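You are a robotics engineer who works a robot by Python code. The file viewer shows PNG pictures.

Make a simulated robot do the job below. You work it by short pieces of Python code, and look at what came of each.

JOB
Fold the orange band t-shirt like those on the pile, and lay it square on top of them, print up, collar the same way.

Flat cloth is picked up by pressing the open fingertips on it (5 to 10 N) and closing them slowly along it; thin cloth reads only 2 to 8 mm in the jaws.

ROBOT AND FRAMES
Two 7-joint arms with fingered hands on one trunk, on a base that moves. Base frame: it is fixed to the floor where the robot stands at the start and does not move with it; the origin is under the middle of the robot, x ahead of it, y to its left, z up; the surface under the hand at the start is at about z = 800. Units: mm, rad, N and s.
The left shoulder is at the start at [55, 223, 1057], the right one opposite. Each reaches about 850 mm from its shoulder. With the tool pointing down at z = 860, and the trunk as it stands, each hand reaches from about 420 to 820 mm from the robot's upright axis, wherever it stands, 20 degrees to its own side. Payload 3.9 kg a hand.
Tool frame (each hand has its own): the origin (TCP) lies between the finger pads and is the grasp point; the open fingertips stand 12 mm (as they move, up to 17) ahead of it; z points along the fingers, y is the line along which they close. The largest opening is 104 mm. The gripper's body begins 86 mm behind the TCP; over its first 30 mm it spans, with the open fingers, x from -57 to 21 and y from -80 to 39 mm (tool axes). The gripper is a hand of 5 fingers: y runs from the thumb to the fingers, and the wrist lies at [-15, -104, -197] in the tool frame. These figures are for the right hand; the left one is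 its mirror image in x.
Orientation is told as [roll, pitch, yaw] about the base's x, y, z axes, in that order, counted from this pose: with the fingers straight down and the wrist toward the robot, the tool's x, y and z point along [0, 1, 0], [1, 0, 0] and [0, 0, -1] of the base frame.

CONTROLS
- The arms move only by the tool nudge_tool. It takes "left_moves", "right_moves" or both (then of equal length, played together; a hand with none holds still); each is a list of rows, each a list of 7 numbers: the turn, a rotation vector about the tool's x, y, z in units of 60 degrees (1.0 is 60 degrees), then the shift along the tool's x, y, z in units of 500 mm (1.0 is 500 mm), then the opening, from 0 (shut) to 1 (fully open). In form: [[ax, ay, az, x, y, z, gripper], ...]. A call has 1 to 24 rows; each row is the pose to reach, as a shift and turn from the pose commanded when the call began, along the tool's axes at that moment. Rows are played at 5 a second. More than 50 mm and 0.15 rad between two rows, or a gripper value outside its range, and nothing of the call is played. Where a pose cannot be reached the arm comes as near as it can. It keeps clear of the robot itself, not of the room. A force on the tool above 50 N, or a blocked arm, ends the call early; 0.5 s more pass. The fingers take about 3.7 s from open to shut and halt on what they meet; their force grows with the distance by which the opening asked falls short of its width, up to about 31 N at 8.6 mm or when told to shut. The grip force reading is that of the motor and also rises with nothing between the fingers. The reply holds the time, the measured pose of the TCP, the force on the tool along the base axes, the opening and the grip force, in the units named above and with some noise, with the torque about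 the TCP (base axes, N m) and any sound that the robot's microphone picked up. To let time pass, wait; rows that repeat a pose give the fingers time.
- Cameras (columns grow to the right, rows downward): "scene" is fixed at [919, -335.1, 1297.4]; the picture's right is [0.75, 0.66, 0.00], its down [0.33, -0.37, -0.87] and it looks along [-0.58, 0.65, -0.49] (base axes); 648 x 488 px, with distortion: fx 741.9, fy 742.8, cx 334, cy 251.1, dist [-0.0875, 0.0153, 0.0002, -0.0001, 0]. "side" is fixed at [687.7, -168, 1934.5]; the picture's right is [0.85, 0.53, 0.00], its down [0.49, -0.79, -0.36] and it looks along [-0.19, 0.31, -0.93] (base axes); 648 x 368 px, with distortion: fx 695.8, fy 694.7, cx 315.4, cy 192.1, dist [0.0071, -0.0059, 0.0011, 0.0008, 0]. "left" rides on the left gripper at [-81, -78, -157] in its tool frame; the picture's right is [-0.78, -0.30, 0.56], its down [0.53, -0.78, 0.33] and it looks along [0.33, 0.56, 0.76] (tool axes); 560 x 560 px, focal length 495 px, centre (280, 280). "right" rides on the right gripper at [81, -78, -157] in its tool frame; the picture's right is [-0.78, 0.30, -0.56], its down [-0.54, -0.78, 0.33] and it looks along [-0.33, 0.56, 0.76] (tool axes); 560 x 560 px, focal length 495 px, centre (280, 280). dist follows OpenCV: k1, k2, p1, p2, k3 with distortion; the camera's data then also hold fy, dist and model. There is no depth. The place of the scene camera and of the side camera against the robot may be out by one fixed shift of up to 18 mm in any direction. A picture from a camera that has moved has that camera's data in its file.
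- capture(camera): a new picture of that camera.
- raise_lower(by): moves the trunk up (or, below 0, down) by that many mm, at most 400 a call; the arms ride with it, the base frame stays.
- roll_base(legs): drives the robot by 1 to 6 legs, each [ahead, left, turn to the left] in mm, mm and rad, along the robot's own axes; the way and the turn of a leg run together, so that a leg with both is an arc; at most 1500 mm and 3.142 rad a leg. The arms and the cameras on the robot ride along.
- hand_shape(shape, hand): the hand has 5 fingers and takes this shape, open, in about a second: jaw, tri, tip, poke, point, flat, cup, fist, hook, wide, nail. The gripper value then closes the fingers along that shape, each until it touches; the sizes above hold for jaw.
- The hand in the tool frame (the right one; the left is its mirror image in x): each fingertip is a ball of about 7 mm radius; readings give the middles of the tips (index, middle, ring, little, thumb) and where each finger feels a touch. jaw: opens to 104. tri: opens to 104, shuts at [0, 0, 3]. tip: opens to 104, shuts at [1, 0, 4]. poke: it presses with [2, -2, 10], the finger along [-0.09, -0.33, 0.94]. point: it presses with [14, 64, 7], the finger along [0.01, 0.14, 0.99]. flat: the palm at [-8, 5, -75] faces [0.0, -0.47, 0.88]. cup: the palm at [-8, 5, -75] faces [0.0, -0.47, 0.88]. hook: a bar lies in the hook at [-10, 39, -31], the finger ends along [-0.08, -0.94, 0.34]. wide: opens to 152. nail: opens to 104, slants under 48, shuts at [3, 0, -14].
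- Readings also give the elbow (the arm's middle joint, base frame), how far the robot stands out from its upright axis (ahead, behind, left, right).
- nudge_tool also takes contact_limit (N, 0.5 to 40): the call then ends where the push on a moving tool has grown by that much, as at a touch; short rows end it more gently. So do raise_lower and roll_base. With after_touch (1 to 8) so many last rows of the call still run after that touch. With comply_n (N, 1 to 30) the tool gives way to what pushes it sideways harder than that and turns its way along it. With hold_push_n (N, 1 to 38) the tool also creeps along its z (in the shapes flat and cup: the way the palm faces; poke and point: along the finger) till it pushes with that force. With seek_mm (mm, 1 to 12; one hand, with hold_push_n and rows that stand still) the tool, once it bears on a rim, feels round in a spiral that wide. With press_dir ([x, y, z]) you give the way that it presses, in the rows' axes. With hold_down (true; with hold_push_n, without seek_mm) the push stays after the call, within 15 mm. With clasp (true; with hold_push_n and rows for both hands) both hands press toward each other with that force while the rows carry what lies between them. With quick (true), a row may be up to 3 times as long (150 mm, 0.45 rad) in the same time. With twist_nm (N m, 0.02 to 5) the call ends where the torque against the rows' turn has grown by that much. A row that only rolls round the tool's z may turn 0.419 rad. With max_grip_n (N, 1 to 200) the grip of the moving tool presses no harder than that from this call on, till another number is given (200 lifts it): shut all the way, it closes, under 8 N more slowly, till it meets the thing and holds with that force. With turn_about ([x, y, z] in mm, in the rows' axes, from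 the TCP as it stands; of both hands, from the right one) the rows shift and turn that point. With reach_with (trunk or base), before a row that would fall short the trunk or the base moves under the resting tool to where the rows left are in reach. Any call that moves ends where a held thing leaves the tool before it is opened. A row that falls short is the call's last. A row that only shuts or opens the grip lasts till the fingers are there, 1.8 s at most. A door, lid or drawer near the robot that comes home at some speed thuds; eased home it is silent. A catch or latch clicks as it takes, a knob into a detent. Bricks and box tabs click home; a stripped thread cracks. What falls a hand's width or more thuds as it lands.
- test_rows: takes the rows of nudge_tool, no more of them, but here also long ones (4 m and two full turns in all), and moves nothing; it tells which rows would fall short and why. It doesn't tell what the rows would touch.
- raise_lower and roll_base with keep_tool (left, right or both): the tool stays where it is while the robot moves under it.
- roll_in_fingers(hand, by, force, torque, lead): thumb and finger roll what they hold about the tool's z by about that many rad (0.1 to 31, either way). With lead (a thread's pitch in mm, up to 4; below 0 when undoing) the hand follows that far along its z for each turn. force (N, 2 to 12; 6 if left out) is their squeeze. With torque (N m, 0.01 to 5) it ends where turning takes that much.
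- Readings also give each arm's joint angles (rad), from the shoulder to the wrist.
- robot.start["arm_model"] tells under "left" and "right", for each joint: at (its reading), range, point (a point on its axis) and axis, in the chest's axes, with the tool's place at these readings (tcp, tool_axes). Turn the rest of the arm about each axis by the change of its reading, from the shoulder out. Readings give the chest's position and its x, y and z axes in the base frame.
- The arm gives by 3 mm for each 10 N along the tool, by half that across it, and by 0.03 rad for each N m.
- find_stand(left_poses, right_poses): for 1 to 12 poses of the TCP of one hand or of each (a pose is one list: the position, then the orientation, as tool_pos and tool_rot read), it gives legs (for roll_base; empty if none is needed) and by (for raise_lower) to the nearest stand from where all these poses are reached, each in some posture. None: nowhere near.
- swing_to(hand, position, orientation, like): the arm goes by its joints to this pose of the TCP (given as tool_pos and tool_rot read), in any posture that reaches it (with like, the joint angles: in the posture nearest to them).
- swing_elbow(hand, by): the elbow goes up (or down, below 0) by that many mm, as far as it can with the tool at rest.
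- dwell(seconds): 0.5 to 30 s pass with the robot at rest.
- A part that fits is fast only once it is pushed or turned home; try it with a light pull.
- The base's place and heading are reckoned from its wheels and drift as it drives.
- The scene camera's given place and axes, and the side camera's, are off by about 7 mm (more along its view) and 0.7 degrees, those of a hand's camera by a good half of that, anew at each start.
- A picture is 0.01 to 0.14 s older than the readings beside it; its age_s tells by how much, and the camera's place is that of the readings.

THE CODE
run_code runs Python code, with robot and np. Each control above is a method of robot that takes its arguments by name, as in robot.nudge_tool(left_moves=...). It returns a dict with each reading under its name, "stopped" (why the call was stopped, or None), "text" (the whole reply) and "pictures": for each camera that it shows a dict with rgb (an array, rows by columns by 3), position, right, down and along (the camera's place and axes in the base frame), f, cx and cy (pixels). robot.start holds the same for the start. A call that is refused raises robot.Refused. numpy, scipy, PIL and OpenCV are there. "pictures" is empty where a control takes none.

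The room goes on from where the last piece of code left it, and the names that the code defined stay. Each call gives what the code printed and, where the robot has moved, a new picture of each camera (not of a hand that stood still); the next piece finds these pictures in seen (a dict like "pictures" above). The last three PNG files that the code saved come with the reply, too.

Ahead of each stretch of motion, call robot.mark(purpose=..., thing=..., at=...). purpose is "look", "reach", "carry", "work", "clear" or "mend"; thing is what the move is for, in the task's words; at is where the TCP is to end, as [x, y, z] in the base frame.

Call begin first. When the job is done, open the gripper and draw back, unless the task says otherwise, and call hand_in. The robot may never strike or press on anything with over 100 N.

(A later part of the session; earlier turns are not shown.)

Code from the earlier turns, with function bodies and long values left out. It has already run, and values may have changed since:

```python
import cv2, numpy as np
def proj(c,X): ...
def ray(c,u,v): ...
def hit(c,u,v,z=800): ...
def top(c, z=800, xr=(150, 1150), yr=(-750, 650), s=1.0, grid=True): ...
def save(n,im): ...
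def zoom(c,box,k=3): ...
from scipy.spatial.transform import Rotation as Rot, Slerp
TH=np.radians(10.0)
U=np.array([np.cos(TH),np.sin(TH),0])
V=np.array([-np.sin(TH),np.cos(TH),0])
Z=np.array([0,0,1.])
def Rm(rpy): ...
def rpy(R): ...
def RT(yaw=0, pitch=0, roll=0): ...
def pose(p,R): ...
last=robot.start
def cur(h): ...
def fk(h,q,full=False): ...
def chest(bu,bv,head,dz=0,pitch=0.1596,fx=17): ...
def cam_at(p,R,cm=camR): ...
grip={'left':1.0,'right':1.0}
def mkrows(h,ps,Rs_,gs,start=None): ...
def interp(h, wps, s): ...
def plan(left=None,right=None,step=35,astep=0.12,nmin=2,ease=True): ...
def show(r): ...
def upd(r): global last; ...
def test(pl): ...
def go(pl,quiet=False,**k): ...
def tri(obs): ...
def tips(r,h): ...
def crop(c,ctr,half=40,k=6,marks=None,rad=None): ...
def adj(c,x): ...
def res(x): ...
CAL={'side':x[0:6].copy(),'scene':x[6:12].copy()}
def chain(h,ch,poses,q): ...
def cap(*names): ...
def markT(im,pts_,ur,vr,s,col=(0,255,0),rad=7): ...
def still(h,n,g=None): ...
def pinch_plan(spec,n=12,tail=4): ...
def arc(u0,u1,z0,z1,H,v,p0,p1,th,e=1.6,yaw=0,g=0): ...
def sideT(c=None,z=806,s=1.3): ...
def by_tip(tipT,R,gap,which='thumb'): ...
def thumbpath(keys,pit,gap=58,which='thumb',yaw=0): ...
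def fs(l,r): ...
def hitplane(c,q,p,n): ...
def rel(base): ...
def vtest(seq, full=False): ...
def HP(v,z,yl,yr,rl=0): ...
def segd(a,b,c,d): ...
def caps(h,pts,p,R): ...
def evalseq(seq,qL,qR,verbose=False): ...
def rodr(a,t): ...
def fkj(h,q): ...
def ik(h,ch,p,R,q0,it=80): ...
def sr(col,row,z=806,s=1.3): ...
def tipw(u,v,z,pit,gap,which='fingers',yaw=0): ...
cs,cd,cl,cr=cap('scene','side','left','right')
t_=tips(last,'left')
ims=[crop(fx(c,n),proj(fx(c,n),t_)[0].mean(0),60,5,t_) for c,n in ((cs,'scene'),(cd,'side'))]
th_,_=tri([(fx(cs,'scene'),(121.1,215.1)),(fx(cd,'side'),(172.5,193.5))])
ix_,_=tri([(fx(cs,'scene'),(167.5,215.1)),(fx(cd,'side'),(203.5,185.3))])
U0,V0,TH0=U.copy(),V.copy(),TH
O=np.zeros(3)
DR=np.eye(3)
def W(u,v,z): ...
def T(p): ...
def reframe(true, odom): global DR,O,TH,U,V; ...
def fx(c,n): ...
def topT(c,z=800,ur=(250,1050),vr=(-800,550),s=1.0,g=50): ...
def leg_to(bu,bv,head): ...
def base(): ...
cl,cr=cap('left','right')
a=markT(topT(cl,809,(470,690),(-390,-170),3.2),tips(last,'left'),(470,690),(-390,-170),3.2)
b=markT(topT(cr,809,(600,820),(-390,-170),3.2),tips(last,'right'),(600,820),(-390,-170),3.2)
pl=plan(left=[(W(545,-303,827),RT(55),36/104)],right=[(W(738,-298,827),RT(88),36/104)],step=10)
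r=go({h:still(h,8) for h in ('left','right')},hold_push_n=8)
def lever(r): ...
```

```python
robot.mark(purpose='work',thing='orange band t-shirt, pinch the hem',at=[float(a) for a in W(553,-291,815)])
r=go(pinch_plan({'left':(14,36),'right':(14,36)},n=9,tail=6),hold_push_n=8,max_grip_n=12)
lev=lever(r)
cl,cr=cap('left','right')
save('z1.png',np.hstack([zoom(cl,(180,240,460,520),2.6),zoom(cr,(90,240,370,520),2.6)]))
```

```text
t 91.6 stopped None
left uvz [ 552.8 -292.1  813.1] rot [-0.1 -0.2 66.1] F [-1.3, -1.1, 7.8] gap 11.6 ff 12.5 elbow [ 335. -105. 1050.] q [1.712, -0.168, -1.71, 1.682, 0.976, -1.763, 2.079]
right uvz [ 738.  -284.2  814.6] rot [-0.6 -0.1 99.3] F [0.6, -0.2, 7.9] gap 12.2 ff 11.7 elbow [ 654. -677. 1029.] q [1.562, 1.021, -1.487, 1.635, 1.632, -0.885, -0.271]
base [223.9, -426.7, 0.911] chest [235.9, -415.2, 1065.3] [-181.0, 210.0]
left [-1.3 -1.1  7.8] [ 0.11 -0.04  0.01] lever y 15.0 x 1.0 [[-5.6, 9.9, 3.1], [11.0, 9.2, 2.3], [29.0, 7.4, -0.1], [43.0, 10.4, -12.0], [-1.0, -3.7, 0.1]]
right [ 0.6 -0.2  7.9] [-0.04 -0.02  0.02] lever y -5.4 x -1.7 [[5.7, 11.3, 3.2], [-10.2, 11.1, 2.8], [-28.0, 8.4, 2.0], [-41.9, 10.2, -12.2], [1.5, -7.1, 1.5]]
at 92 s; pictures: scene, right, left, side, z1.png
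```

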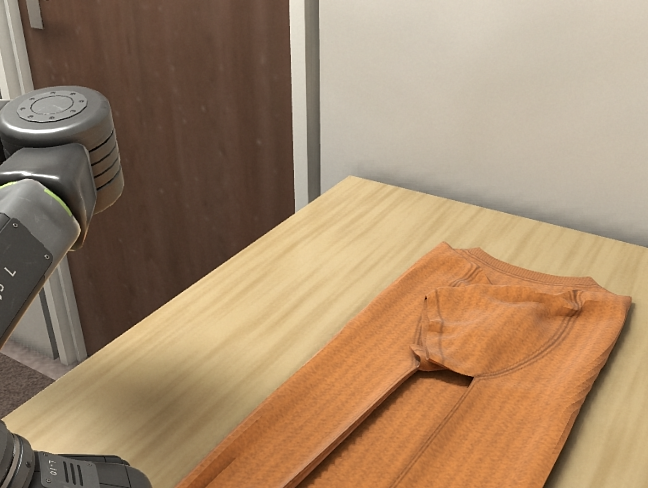

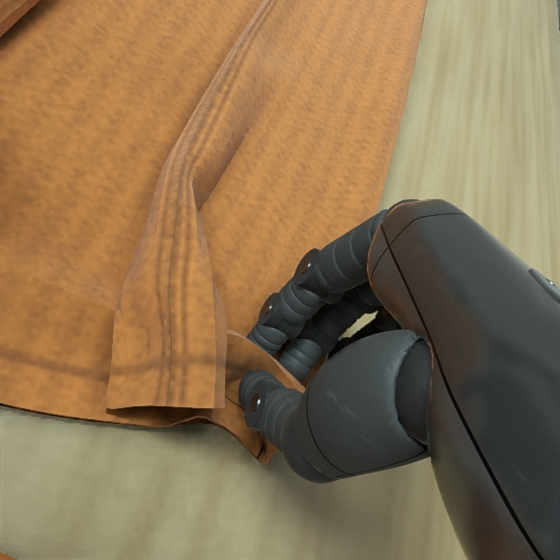

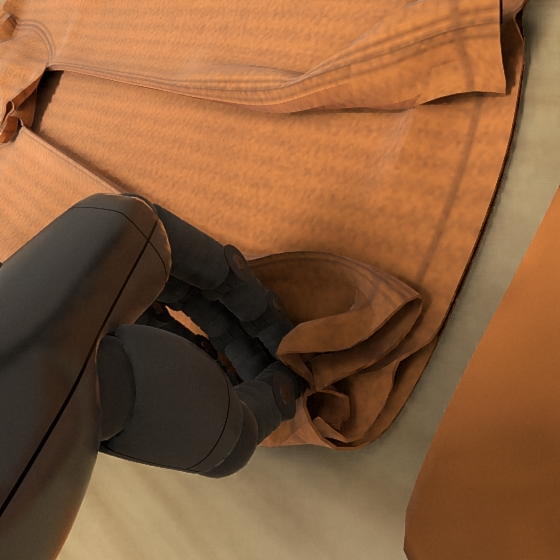

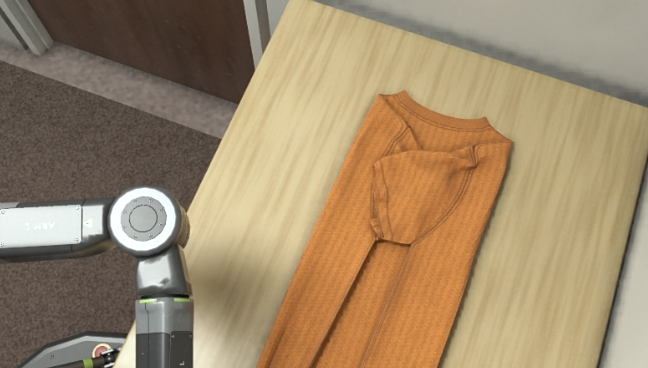

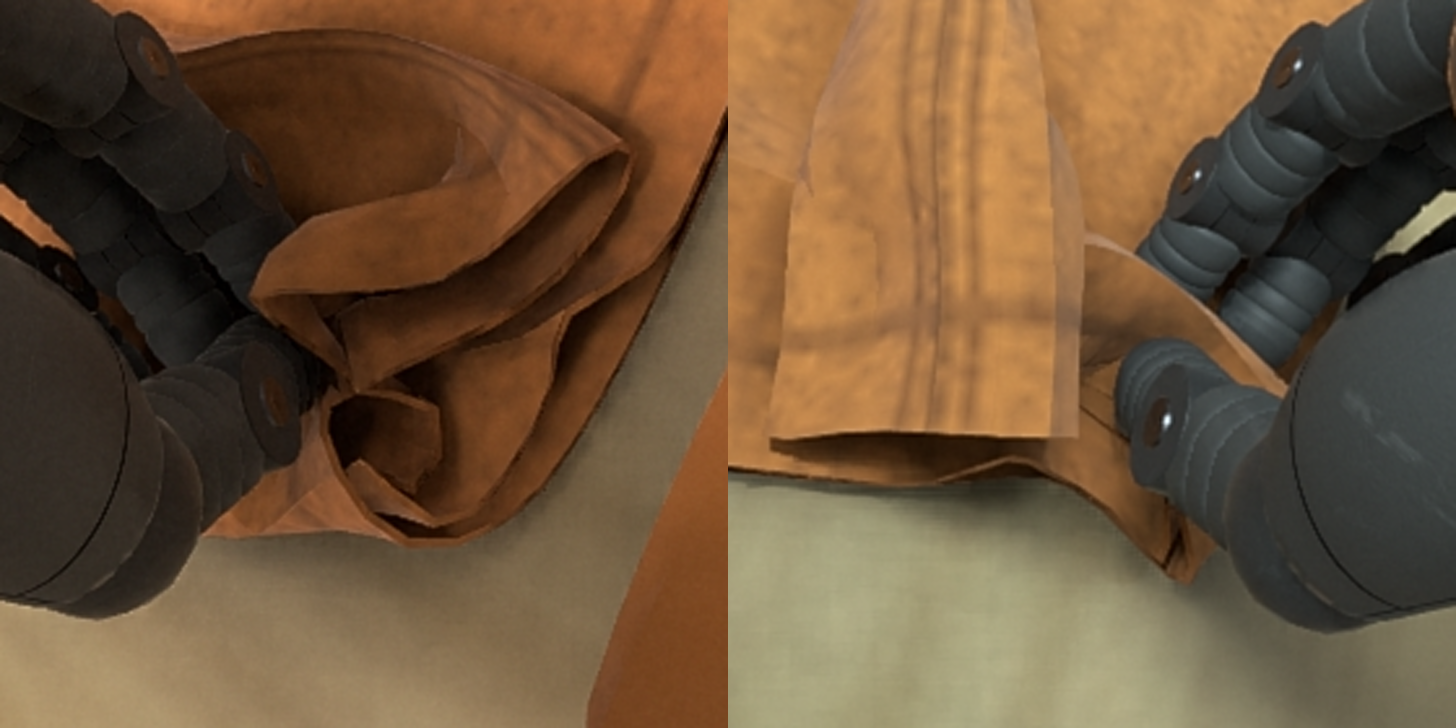

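```python
robot.mark(purpose='work',thing='orange band t-shirt, fold the hem up to the collar',at=[float(a) for a in W(742,280,845)])
pl=plan(left=[(W(552,-285,840),RT(55),0),(W(550,-245,910),RT(55),0),(W(549,-172,985),RT(55),0)],
        right=[(W(738,-277,841),RT(88),0),(W(739,-238,910),RT(88),0),(W(740,-165,985),RT(88),0)],step=20)
for h in grip: grip[h]=0
pl={h:(a,b,c*0) for h,(a,b,c) in pl.items()}
test(pl);r=go(pl)
```

```text
13 rows: every row is in reach
left fingertips at the last pose, as now bent (base frame): [[570.0, -55.0, 977.0], [554.0, -49.0, 978.0], [538.0, -43.0, 980.0], [525.0, -35.0, 992.0], [560.0, -66.0, 981.0]]
right fingertips at the last pose, as now bent (base frame): [[739.0, -9.0, 977.0], [756.0, -6.0, 977.0], [773.0, -6.0, 979.0], [787.0, -2.0, 992.0], [747.0, -26.0, 979.0]]
t 95.7 stopped None
left uvz [ 549.9 -169.9  980.8] rot [ 0.1  0.2 66.1] F [0.4, -0.2, 0.1] gap 11.3 ff 12.1 elbow [ 260.  -35. 1165.] q [2.063, 0.147, -1.555, 1.695, 1.274, -1.723, 1.737]
right uvz [ 741.4 -164.9  979.5] rot [ 0.4 -0.1 99.3] F [0.2, 0.0, -0.4] gap 5.5 ff 12.2 elbow [ 661. -548. 1096.] q [1.855, 0.625, -1.396, 1.218, 1.726, -1.208, -0.222]
base [223.9, -426.8, 0.911] chest [236.9, -413.7, 1064.7] [-181.0, 210.0]
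at 96 s; pictures: scene, right, left, side
```

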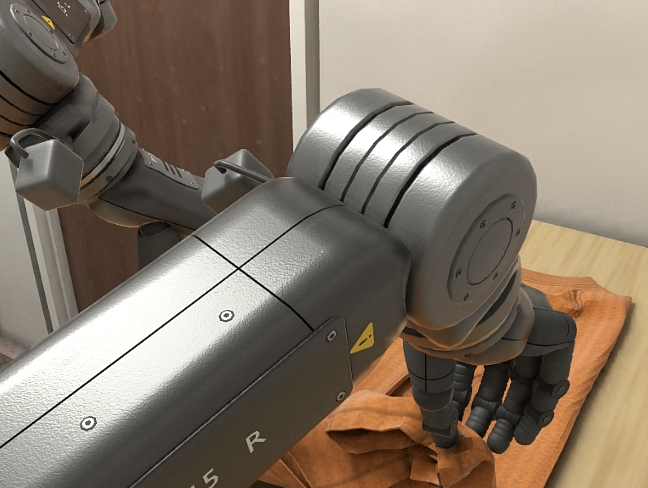

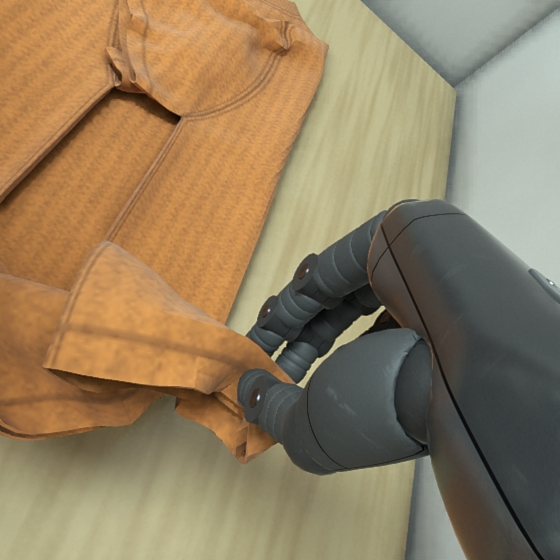

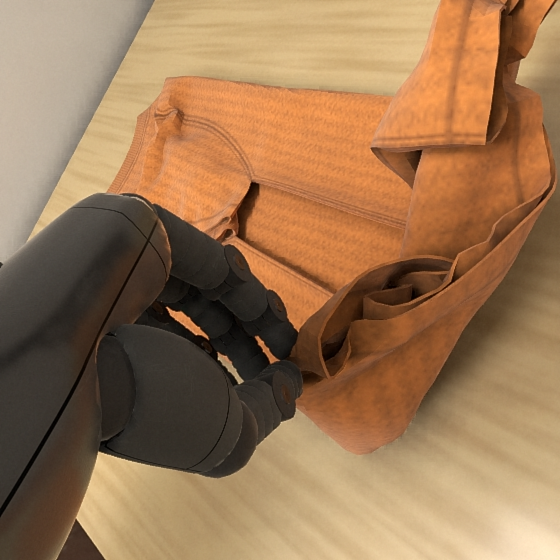

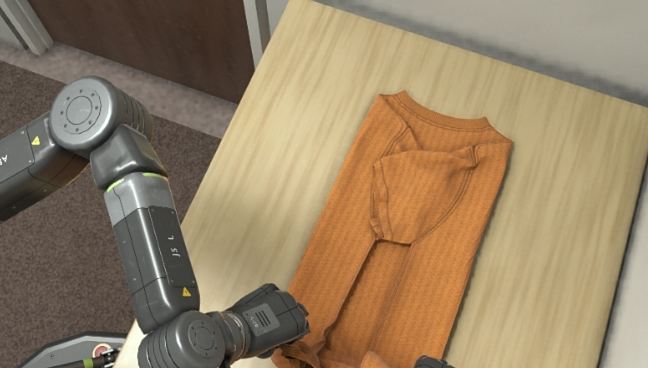

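```python
b=base();lg=leg_to(b[0],b[1]+330,b[2]);lg[2]=0.0;print(b,lg)
r=upd(robot.roll_base(legs=[lg]));show(r);print(base(),r['stands out'])
cs,cd=cap('scene','side')
ims=[]
for c,n_ in ((cs,'scene'),(cd,'side')):
    for h in ('left','right'):
        t_=tips(last,h);ims.append(crop(fx(c,n_),proj(fx(c,n_),t_)[0].mean(0),45,4,t_))
save('z1.png',np.hstack(ims))
```

```text
(np.float64(148.3), np.float64(-463.0), np.float64(40.9)) [216.12302773375785, 249.35105644222082, 0.0]
t 98.9 stopped None
left uvz [551.3 166.9 980.4] rot [ 0.1  0.2 65.9] F [0.4, -0.4, 0.1] gap 11.3 ff 11.7 elbow [ 262.  302. 1165.] q [2.063, 0.147, -1.557, 1.693, 1.274, -1.723, 1.737]
right uvz [742.4 171.3 978.9] rot [ 0.2  0.2 99.1] F [0.1, 0.1, -0.3] gap 5.5 ff 12.0 elbow [ 660. -211. 1096.] q [1.857, 0.623, -1.398, 1.22, 1.723, -1.21, -0.22]
base [160.4, -92.6, 0.908] chest [171.5, -82.2, 1064.7] [-181.0, 210.0]
(np.float64(151.3), np.float64(-122.8), np.float64(40.8)) [700.0, 420.0, 300.0, 470.0]
at 99 s; pictures: scene, right, left, side, z1.png
```

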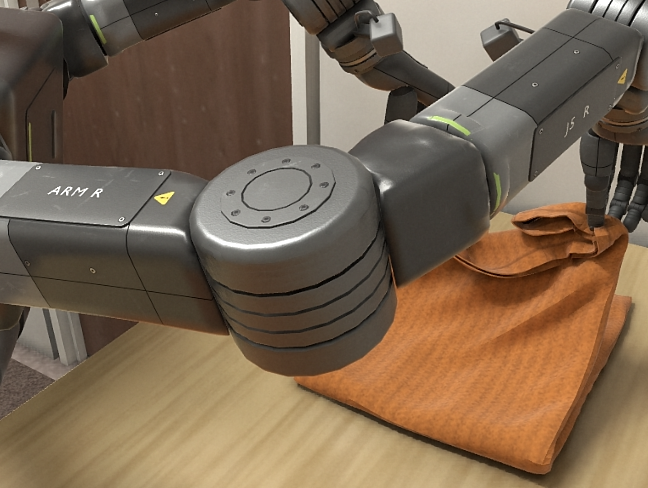

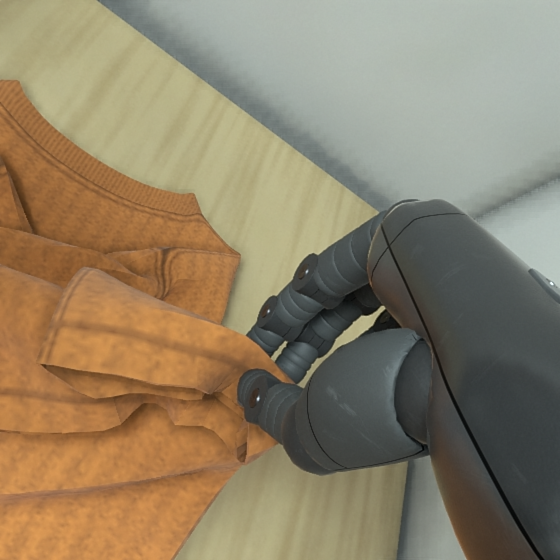

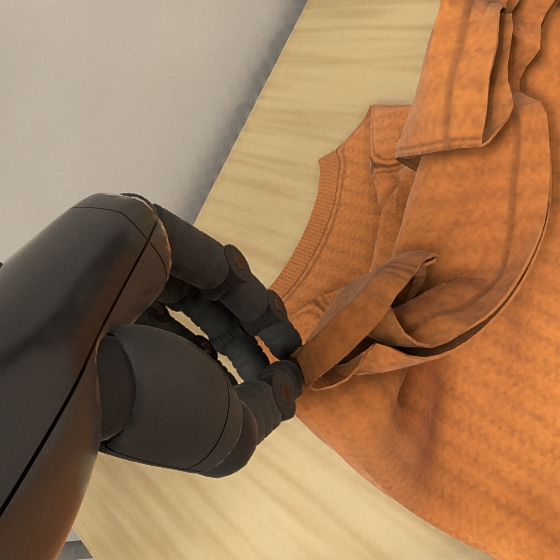

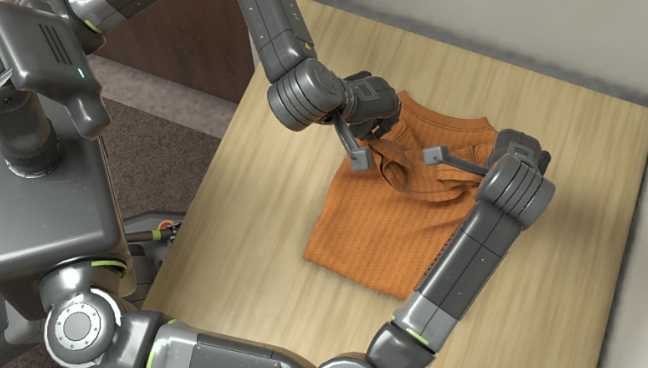

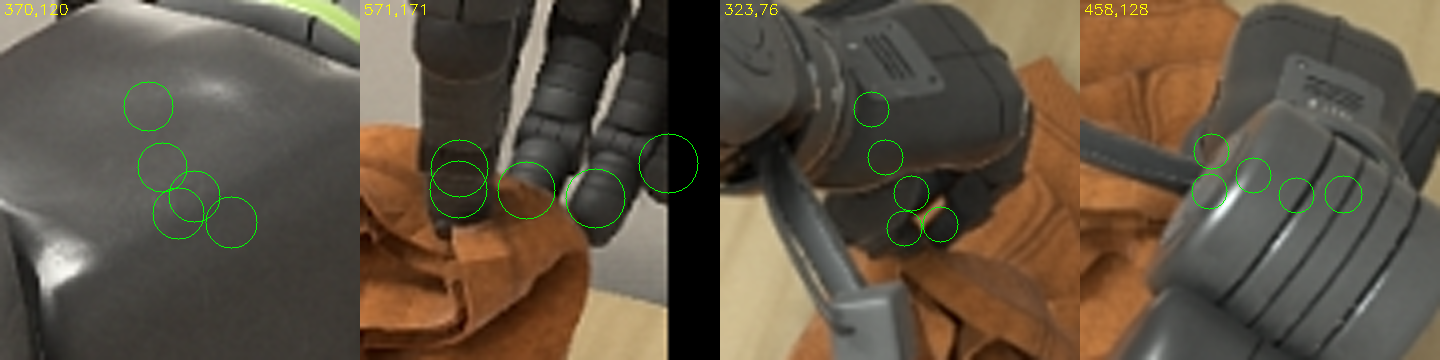

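```python
cl,cr=cap('left','right')
for nm,c,q,z in [('far tip',cr,(194,194),803),('near tip',cr,(17,81),803),('far corner',cr,(240,256),808),('far tip L',cl,(319,160),803),('far corner L',cl,(370,106),808)]: print(nm,T(hit(c,*q,z)).round())
save('z1.png',sideT(cd))
```

```text
far tip [711. 360. 803.]
near tip [561. 357. 803.]
far corner [767. 328. 808.]
far tip L [710. 366. 803.]
far corner L [768. 336. 808.]
at 99 s; pictures: z1.png
```

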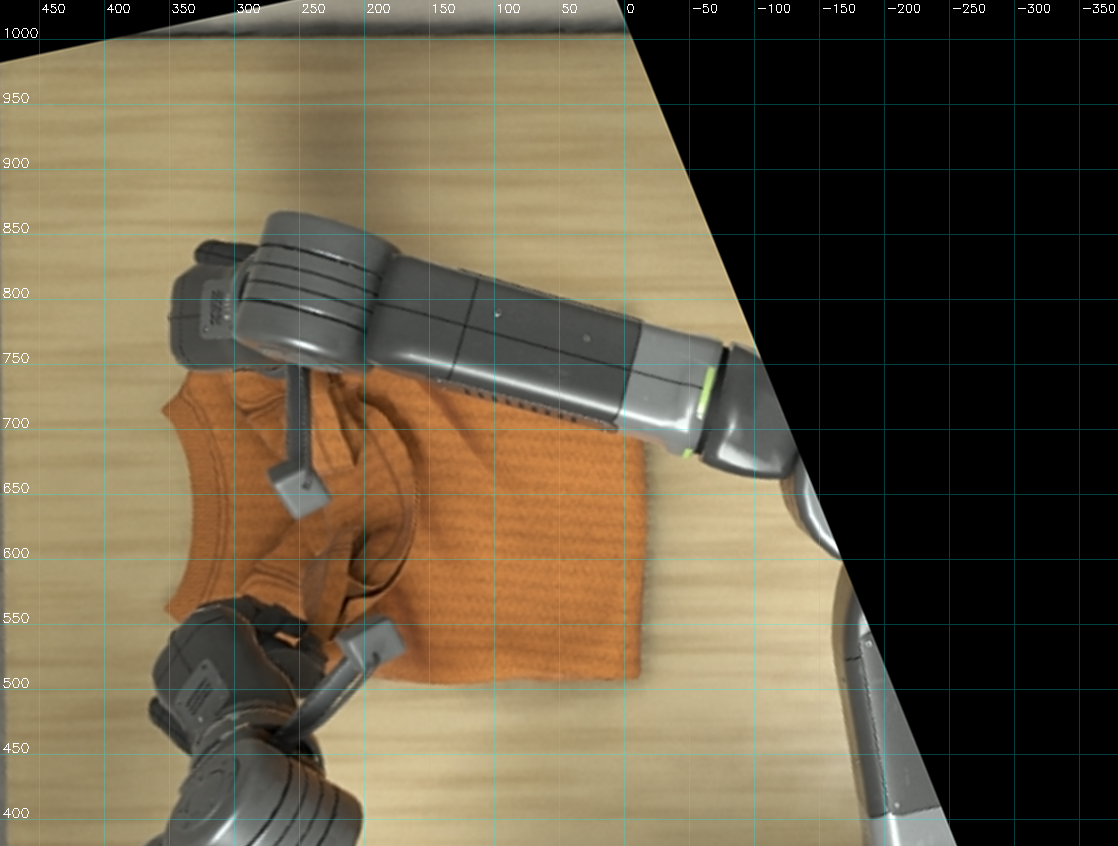

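```python
pl=plan(left=[(W(546,225,925),RT(57,0,-4),0),(W(541,264,870),RT(59,0,-9),0),(W(540,274,846),RT(60,0,-11),0)],
        right=[(W(746,230,925),RT(88,0,-4),0),(W(749,270,870),RT(88,0,-9),0),(W(750,280,846),RT(88,0,-11),0)],step=16)
test(pl)
b=base();print(evalseq([(b,(pl['left'][0][i],pl['left'][1][i]),(pl['right'][0][i],pl['right'][1][i])) for i in (4,-1)],np.array(last['left_joint angles']),np.array(last['right_joint angles']),True)[0])
```

```text
14 rows: every row is in reach
left fingertips at the last pose, as now bent (base frame): [[473.0, 378.0, 842.0], [457.0, 382.0, 842.0], [440.0, 387.0, 842.0], [426.0, 396.0, 852.0], [464.0, 367.0, 847.0]]
right fingertips at the last pose, as now bent (base frame): [[662.0, 428.0, 841.0], [679.0, 429.0, 841.0], [696.0, 428.0, 845.0], [709.0, 434.0, 858.0], [668.0, 413.0, 846.0]]
(np.float64(151.3), np.float64(-122.8), np.float64(40.8)) [548. 210. 942.] err 0 mL 0.46(j6) mR 0.76(j6) clr 42 wall 129 [ 239.  326. 1165.] [ 651. -155. 1070.]
(np.float64(151.3), np.float64(-122.8), np.float64(40.8)) [540. 274. 846.] err 3 mL 0.58(j6) mR 0.27(j4) clr 47 wall 86 [ 206.  369. 1079.] [ 577.  -29. 1049.]
{'err': 3, 'marg': np.float64(0.27), 'clr': 42, 'wall': 86}
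at 99 s; pictures: scene, side
```

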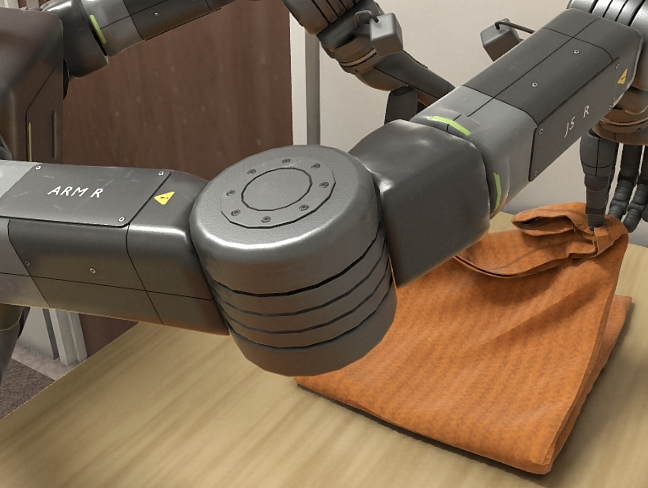

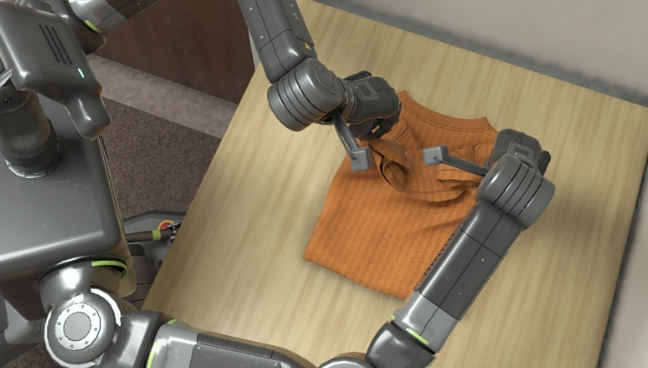

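```python
r=go(pl)
cs,cd,cl,cr=cap('scene','side','left','right')
save('z1.png',sideT(cd,815))
```

```text
t 103.3 stopped None
left uvz [539.5 272.8 846.7] rot [-5.5  9.4 70.8] F [0.4, -0.1, 0.8] gap 11.3 ff 11.8 elbow [ 204.  366. 1075.] q [1.784, 0.415, -1.655, 1.674, 1.126, -1.442, 1.669]
right uvz [749.1 279.6 848.7] rot [-0.8 10.8 99.2] F [0.1, 0.1, -0.3] gap 5.8 ff 12.5 elbow [ 554.  -12. 1061.] q [1.726, -0.079, -1.466, 0.108, 1.742, -1.21, -0.691]
base [160.4, -92.5, 0.908] chest [170.6, -82.2, 1066.3] [-181.0, 210.0]
at 105 s; pictures: scene, right, left, side, z1.png
```

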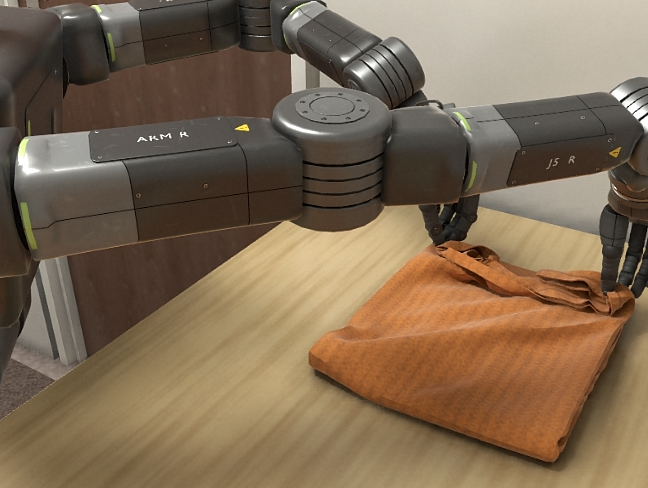

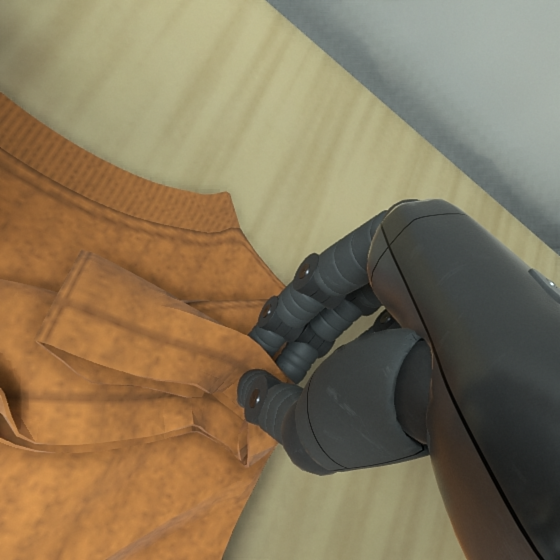

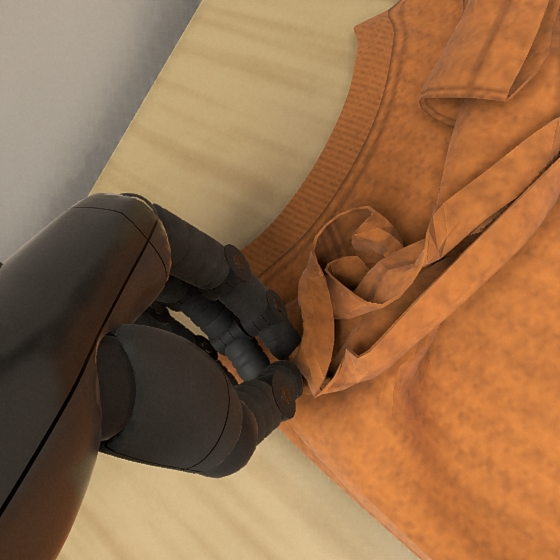

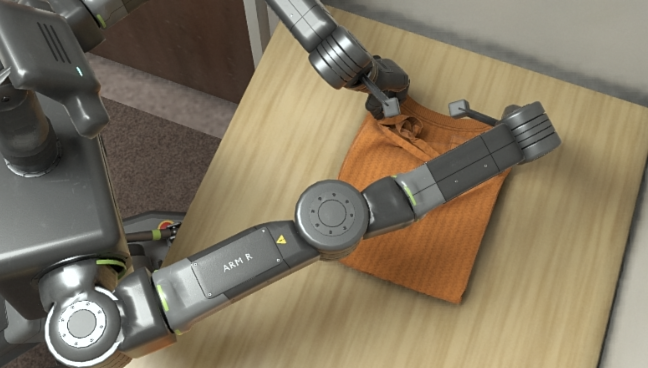

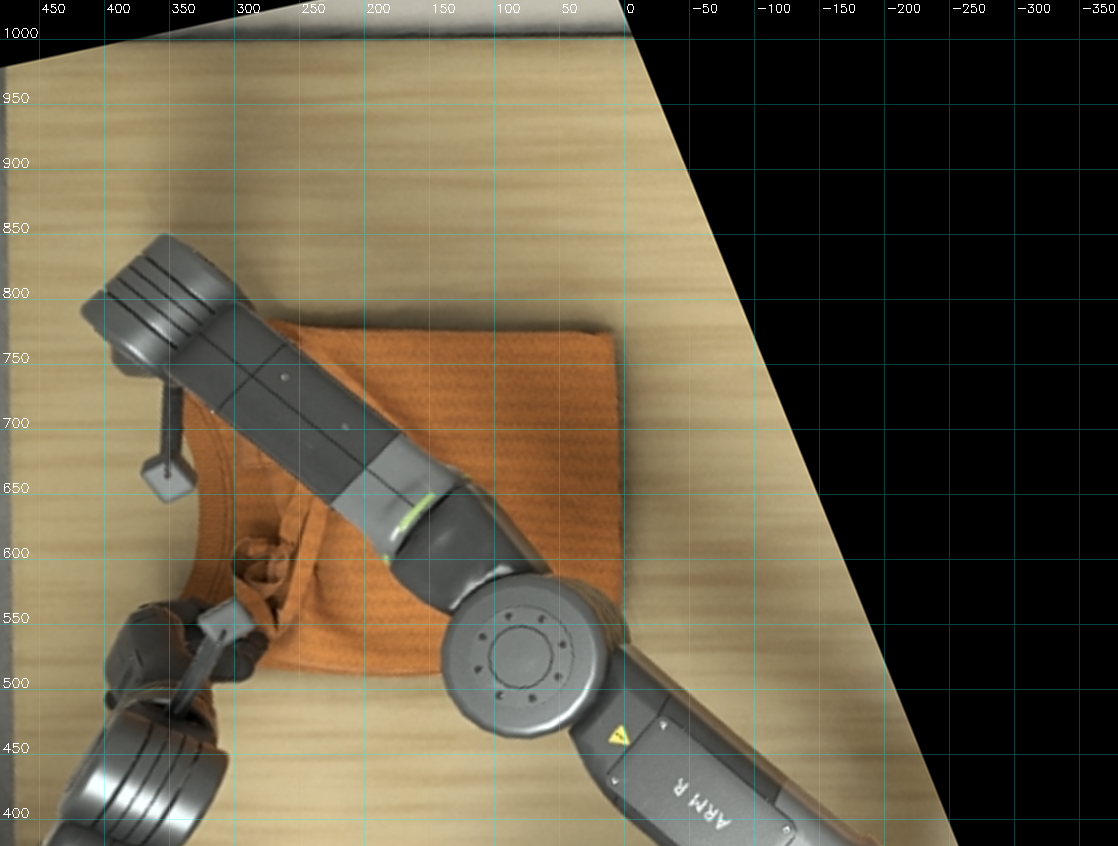

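```python
n=10;t=np.arange(1,n+1)/n
pl={}
for h,yaw in (('left',60),('right',88)):
    th=T(tips(last,h)[4]); gp=np.minimum(8+t*48,50)
    Rs_=np.array([RT(yaw,0,a) for a in -11+17*t])
    ps=np.array([by_tip((th[0],th[1]-3+4*a,th[2]-8*a),R,g) for a,R,g in zip(t,Rs_,gp)])
    pl[h]=(ps,Rs_,gp/104)
    print(h,th.round(),[round(float((p+R@np.array([0,g/2+7,3]))[2])) for p,R,g in zip(ps,Rs_,gp)],T(ps[-1]))
test(pl)
robot.mark(purpose='clear',thing='orange band t-shirt, let go of the hem',at=[float(a) for a in pl['right'][0][-1]])
r=go(pl)
cs,cd,cl,cr=cap('scene','side','left','right')
save('z2.png',zoom(cs,(290,180,648,488),3.5))
```

```text
left [539. 269. 847.] [843, 842, 842, 841, 842, 842, 842, 843, 844, 845] [554.56163247 297.41159625 845.18078954]
right [747. 273. 848.] [843, 842, 842, 842, 842, 843, 843, 844, 846, 847] [747.98533259 305.2802035  846.36609784]
10 rows: every row is in reach
left fingertips at the last pose, as now bent (base frame): [[483.0, 406.0, 842.0], [466.0, 410.0, 844.0], [450.0, 414.0, 846.0], [437.0, 420.0, 859.0], [474.0, 394.0, 844.0]]
right fingertips at the last pose, as now bent (base frame): [[655.0, 453.0, 844.0], [672.0, 454.0, 843.0], [689.0, 452.0, 846.0], [703.0, 454.0, 859.0], [662.0, 436.0, 844.0]]
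t 107.0 stopped None
left uvz [555.2 296.9 845.1] rot [ 3.  -5.1 70.9] F [0.0, -0.3, -0.4] gap 47.6 ff 0.0 elbow [ 233.  348. 1087.] q [1.838, 0.309, -1.784, 1.653, 0.93, -1.529, 1.726]
right uvz [747.4 304.2 846.1] rot [ 0.5 -6.  99.2] F [0.3, -0.2, 0.0] gap 48.7 ff 0.1 elbow [ 619.  -91. 1026.] q [1.621, 0.234, -1.37, 0.695, 1.698, -0.915, -0.483]
base [160.4, -92.5, 0.908] chest [171.3, -81.7, 1064.2] [-181.0, 210.0]
at 110 s; pictures: scene, right, left, side, z2.png
```

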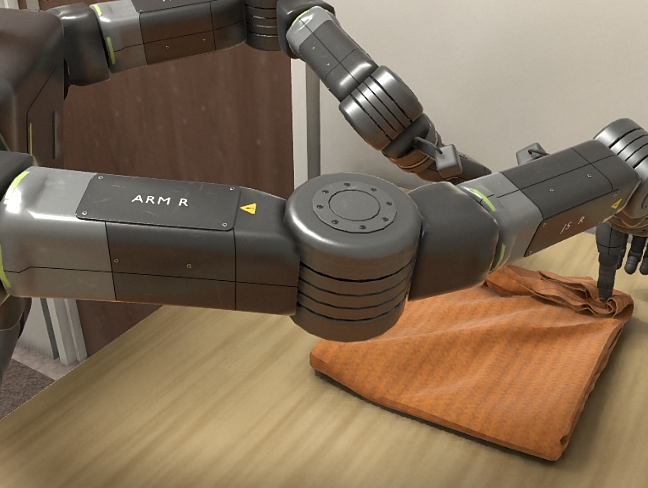

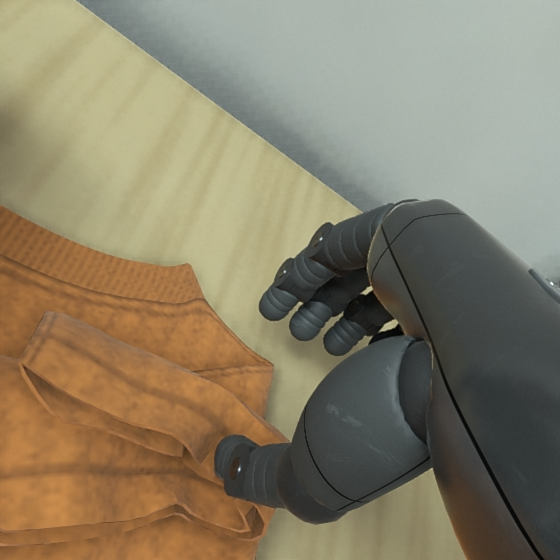

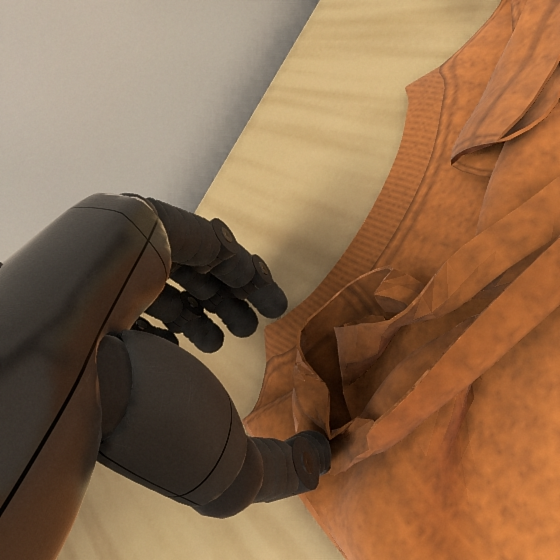

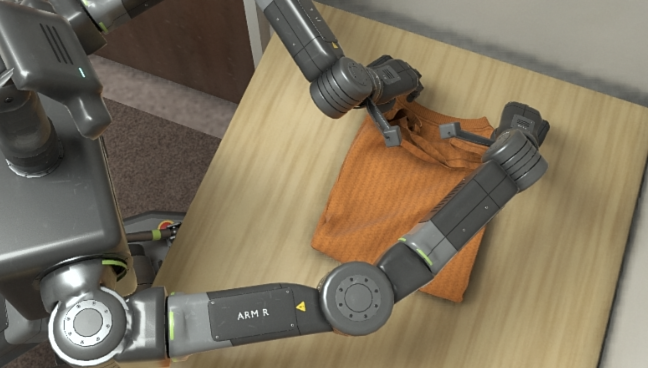

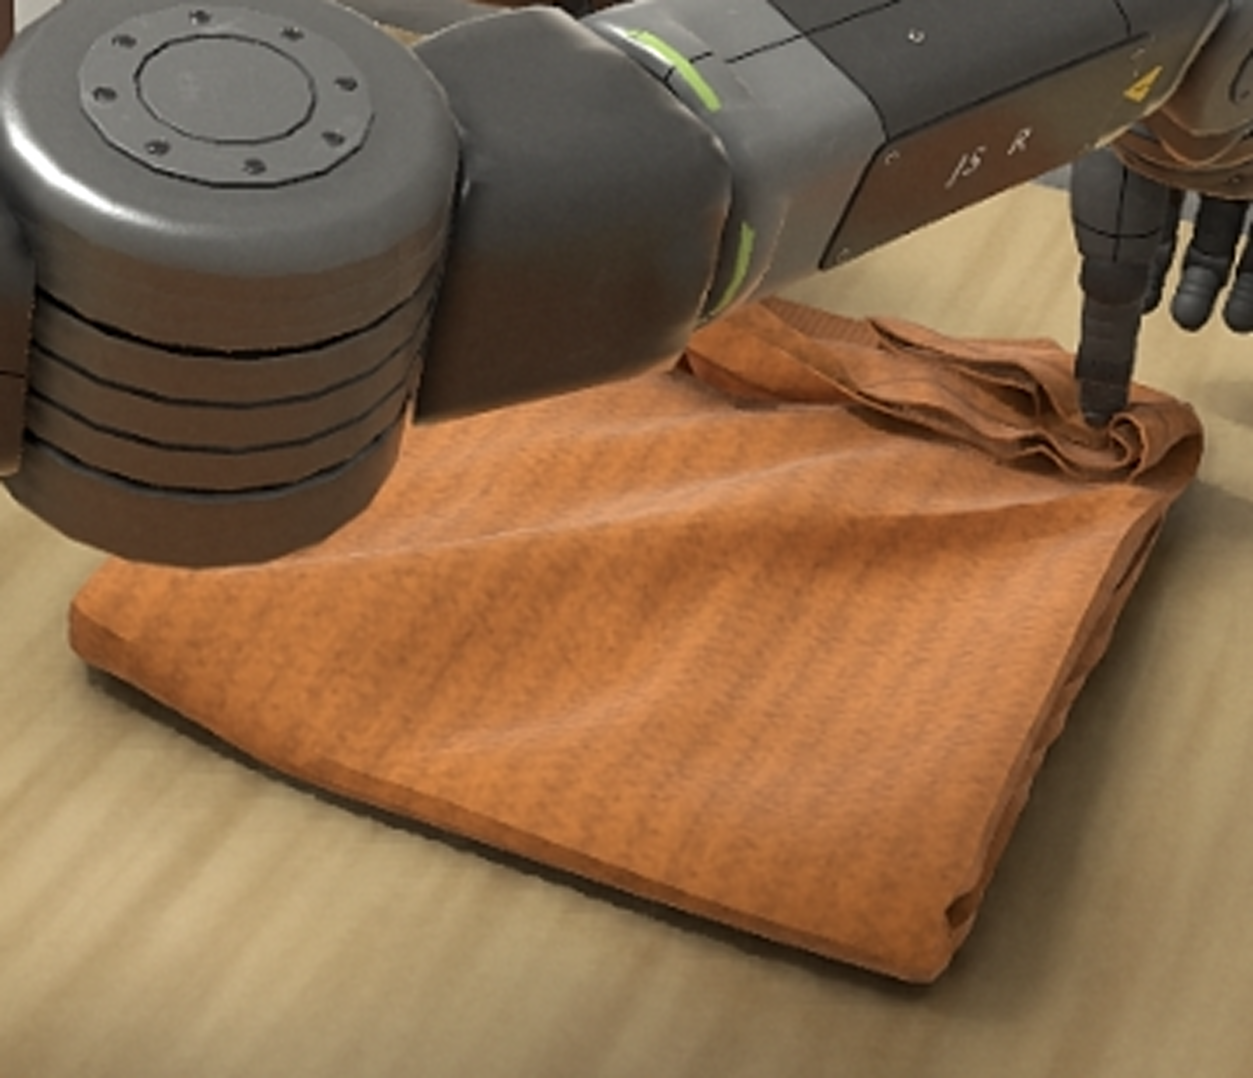

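```python
a=markT(topT(cl,838,(490,800),(170,390),3),tips(last,'left'),(490,800),(170,390),3)
b=markT(topT(cr,838,(490,800),(170,390),3),tips(last,'right'),(490,800),(170,390),3)
save('z1.png',np.hstack([a,b]))
save('z2.png',topT(fx(cd,'side'),838,(490,800),(170,390),3))
print('flap corner',tri([(cl,(452,163)),(cr,(20,362))]), tri([(fx(cs,'scene'),(290+868/3.5,180+322/3.5)),(cr,(20,362))]))
print('body hem kink',tri([(fx(cs,'scene'),(290+1045/3.5,180+455/3.5)),(cr,(180,513))]))
print('corner',tri([(fx(cs,'scene'),(290+1135/3.5,180+470/3.5)),(cr,(250,540))]))
```

```text
flap corner (array([660.2, 276.7, 839.6]), [9.5, 9.5]) (array([667.9, 269.2, 840.8]), [1.9, 1.9])
body hem kink (array([737.7, 251.8, 820.5]), [0.8, 0.8])
corner (array([766. , 251.5, 824.2]), [1.3, 1.3])
at 110 s; pictures: z1.png, z2.png
```

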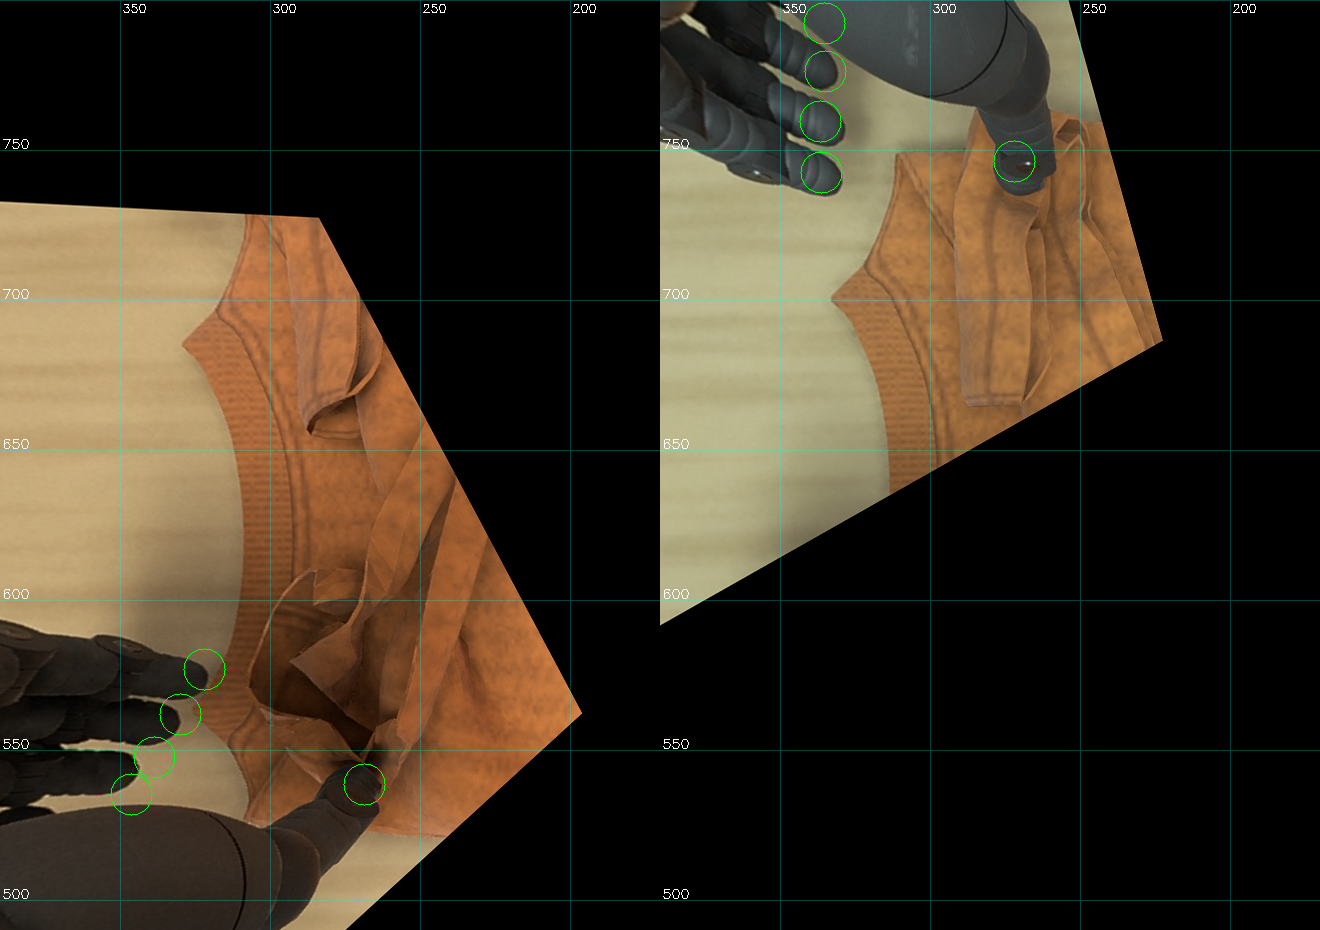

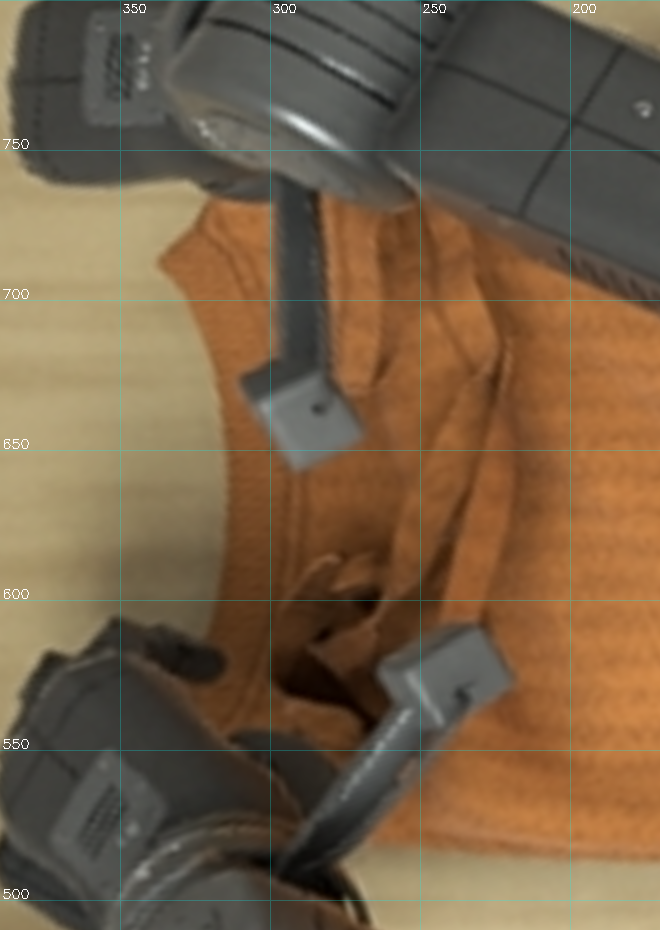

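```python
qL=np.array(last['left_joint angles']);qR=np.array(last['right_joint angles'])
def HR(yaw,tilt,turn=0):
    # hand yaw in the table frame at the pinch; tilt>0 leans the fingers toward the shirt (about the crease); turn = turn of the whole grasp
    return Rot.from_euler('z',np.radians(turn)).as_matrix()@RT(yaw,0,tilt)
def pair(c,turn,tilt,half=100,yl=72,yr=100):
    d=np.array([np.cos(np.radians(turn)),np.sin(np.radians(turn))])*half
    return (W(c[0]-d[0],c[1]-d[1],c[2]),HR(yl,tilt,turn)),(W(c[0]+d[0],c[1]+d[1],c[2]),HR(yr,tilt,turn))
_chest=chest
def chest(bu,bv,head,dz=0):
    k=dz/200
    return _chest(bu,bv,head,dz,pitch=0.1596*(1-0.8*k),fx=17-30*k)
for dz,bu1 in ((0,80),(200,120)):
    b0=(151,-315,41,0);b1=(151,-315,41,dz);b2=(bu1,-470,0,dz)
    rr=lambda a,l:(151+a*np.cos(np.radians(41))-l*np.sin(np.radians(41)),-315+a*np.sin(np.radians(41))+l*np.cos(np.radians(41)))
    seq=[(b0,*pair((645,15,880),0,12)),(b0,*pair((645,15,815),0,12)),(b0,*pair((630,30,1030),0,12)),(b1,*pair((600,20,1230),-10,18)),(b1,*pair((*rr(400,-32),1235),-49,18)),
         (b2,*pair((470,-502,1235),-90,18)),(b2,*pair((560,-502,1150),-90,10)),(b2,*pair((700,-502,1010),-90,0)),(b2,*pair((845,-502,885),-90,-5))]
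    print(dz,evalseq(seq,qL,qR,True)[0])
```

```text
(151, -315, 41, 0) [545.  15. 880.] err 0 mL 0.28(j6) mR 0.98(j6) clr 25 wall 374 [ 295.   81. 1155.] [ 658. -397.  998.]
(151, -315, 41, 0) [545.  15. 815.] err 0 mL 0.27(j6) mR 0.97(j2) clr 25 wall 368 [ 306.   87. 1099.] [ 647. -395.  955.]
(151, -315, 41, 0) [ 530.   30. 1030.] err 0 mL 0.28(j6) mR 0.72(j6) clr 25 wall 387 [ 239.   68. 1255.] [ 655. -356. 1064.]
(151, -315, 41, 0) [ 502.   37. 1230.] err 0 mL 0.19(j6) mR 0.59(j6) clr 25 wall 410 [ 176.   45. 1316.] [ 634. -360. 1173.]
(151, -315, 41, 0) [ 4.080e+02 -1.000e+00  1.235e+03] err 0 mL 0.36(j6) mR 0.29(j6) clr 25 wall 314 [  83.  141. 1264.] [ 605. -489. 1245.]
(80, -470, 0, 0) [ 470. -402. 1235.] err 0 mL 0.34(j6) mR 0.28(j6) clr 25 wall -23 [ 326.  -81. 1266.] [ 303. -901. 1248.]
(80, -470, 0, 0) [ 560. -402. 1150.] err 0 mL 0.49(j6) mR 0.44(j6) clr 25 wall -21 [ 370.  -81. 1216.] [ 344. -899. 1204.]
(80, -470, 0, 0) [ 700. -402. 1010.] err 0 mL 0.69(j6) mR 0.66(j6) clr 25 wall 20 [ 430. -121. 1129.] [ 410. -858. 1128.]
(80, -470, 0, 0) [ 845. -402.  885.] err 16 mL 0.27(j4) mR 0.27(j4) clr 25 wall 180 [ 462. -277. 1064.] [ 463. -689. 1068.]
0 {'err': 16, 'marg': np.float64(0.19), 'clr': 25, 'wall': -23}
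(151, -315, 41, 0) [545.  15. 880.] err 0 mL 0.28(j6) mR 0.98(j6) clr 25 wall 374 [ 295.   81. 1155.] [ 658. -397.  998.]
(151, -315, 41, 0) [545.  15. 815.] err 0 mL 0.27(j6) mR 0.97(j2) clr 25 wall 368 [ 306.   87. 1099.] [ 647. -395.  955.]
(151, -315, 41, 0) [ 530.   30. 1030.] err 0 mL 0.28(j6) mR 0.72(j6) clr 25 wall 387 [ 239.   68. 1255.] [ 655. -356. 1064.]
(151, -315, 41, 200) [ 502.   37. 1230.] err 0 mL 0.36(j6) mR 0.91(j6) clr 25 wall 380 [ 194.   75. 1455.] [ 642. -420. 1250.]
(151, -315, 41, 200) [ 4.080e+02 -1.000e+00  1.235e+03] err 0 mL 0.16(j4) mR 0.09(j4) clr 25 wall 289 [  68.  166. 1397.] [ 632. -512. 1345.]
(120, -470, 0, 200) [ 470. -402. 1235.] err 29 mL 0.04(j4) mR 0.04(j4) clr 25 wall -30 [ 368.  -58. 1413.] [ 390. -908. 1307.]
(120, -470, 0, 200) [ 560. -402. 1150.] err 0 mL 0.28(j4) mR 0.21(j4) clr 25 wall -51 [ 403.  -54. 1327.] [ 373. -929. 1280.]
(120, -470, 0, 200) [ 700. -402. 1010.] err 0 mL 0.92(j2) mR 0.86(j6) clr 25 wall 4 [ 438. -103. 1221.] [ 414. -874. 1207.]
(120, -470, 0, 200) [ 845. -402.  885.] err 30 mL 0.27(j4) mR 0.27(j4) clr 25 wall 180 [ 457. -277. 1163.] [ 459. -689. 1165.]
200 {'err': 30, 'marg': np.float64(0.04), 'clr': 25, 'wall': -51}
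at 110 s; pictures: none, as the robot has not moved
```

```python
_,qL1,qR1=evalseq([((151,-315,41),*pair((645,15,815),0,12)),((151,-315,41),*pair((630,30,1030),0,12)),((151,-315,41),*pair((*rr(400,-32),1235),-49,18))],qL,qR)
for b2 in [(100,-390,0),(120,-390,0),(110,-370,-8),(120,-350,-10),(110,-400,-5),(130,-370,-5)]:
    seq=[(b2,*pair((480,-502,1235),-90,15)),(b2,*pair((560,-502,1150),-90,10)),(b2,*pair((700,-502,1010),-90,0)),(b2,*pair((845,-502,885),-90,-5))]
    print(b2,evalseq(seq,qL1,qR1,b2==(120,-350,-10))[0])
```

```text
(100, -390, 0) {'err': 14, 'marg': np.float64(0.23), 'clr': 25, 'wall': 6}
(120, -390, 0) {'err': 0, 'marg': np.float64(0.21), 'clr': 25, 'wall': 1}
(110, -370, -8) {'err': 2, 'marg': np.float64(0.27), 'clr': 25, 'wall': 17}
(120, -350, -10) [ 480. -402. 1235.] err 0 mL 0.25(j6) mR 0.34(j6) clr 25 wall 27 [ 410.  -75. 1312.] [ 248. -851. 1204.]
(120, -350, -10) [ 560. -402. 1150.] err 0 mL 0.40(j6) mR 0.50(j6) clr 25 wall 28 [ 459.  -61. 1260.] [ 283. -850. 1170.]
(120, -350, -10) [ 700. -402. 1010.] err 0 mL 0.62(j6) mR 0.70(j6) clr 25 wall 73 [ 519.  -70. 1154.] [ 367. -805. 1114.]
(120, -350, -10) [ 845. -402.  885.] err 1 mL 0.59(j2) mR 0.27(j4) clr 25 wall 231 [ 541. -157. 1062.] [ 459. -634. 1066.]
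(120, -350, -10) {'err': 1, 'marg': np.float64(0.25), 'clr': 25, 'wall': 27}
(110, -400, -5) {'err': 0, 'marg': np.float64(0.28), 'clr': 25, 'wall': 0}
(130, -370, -5) {'err': 0, 'marg': np.float64(0.26), 'clr': 25, 'wall': 10}
at 110 s; pictures: none, as the robot has not moved
```

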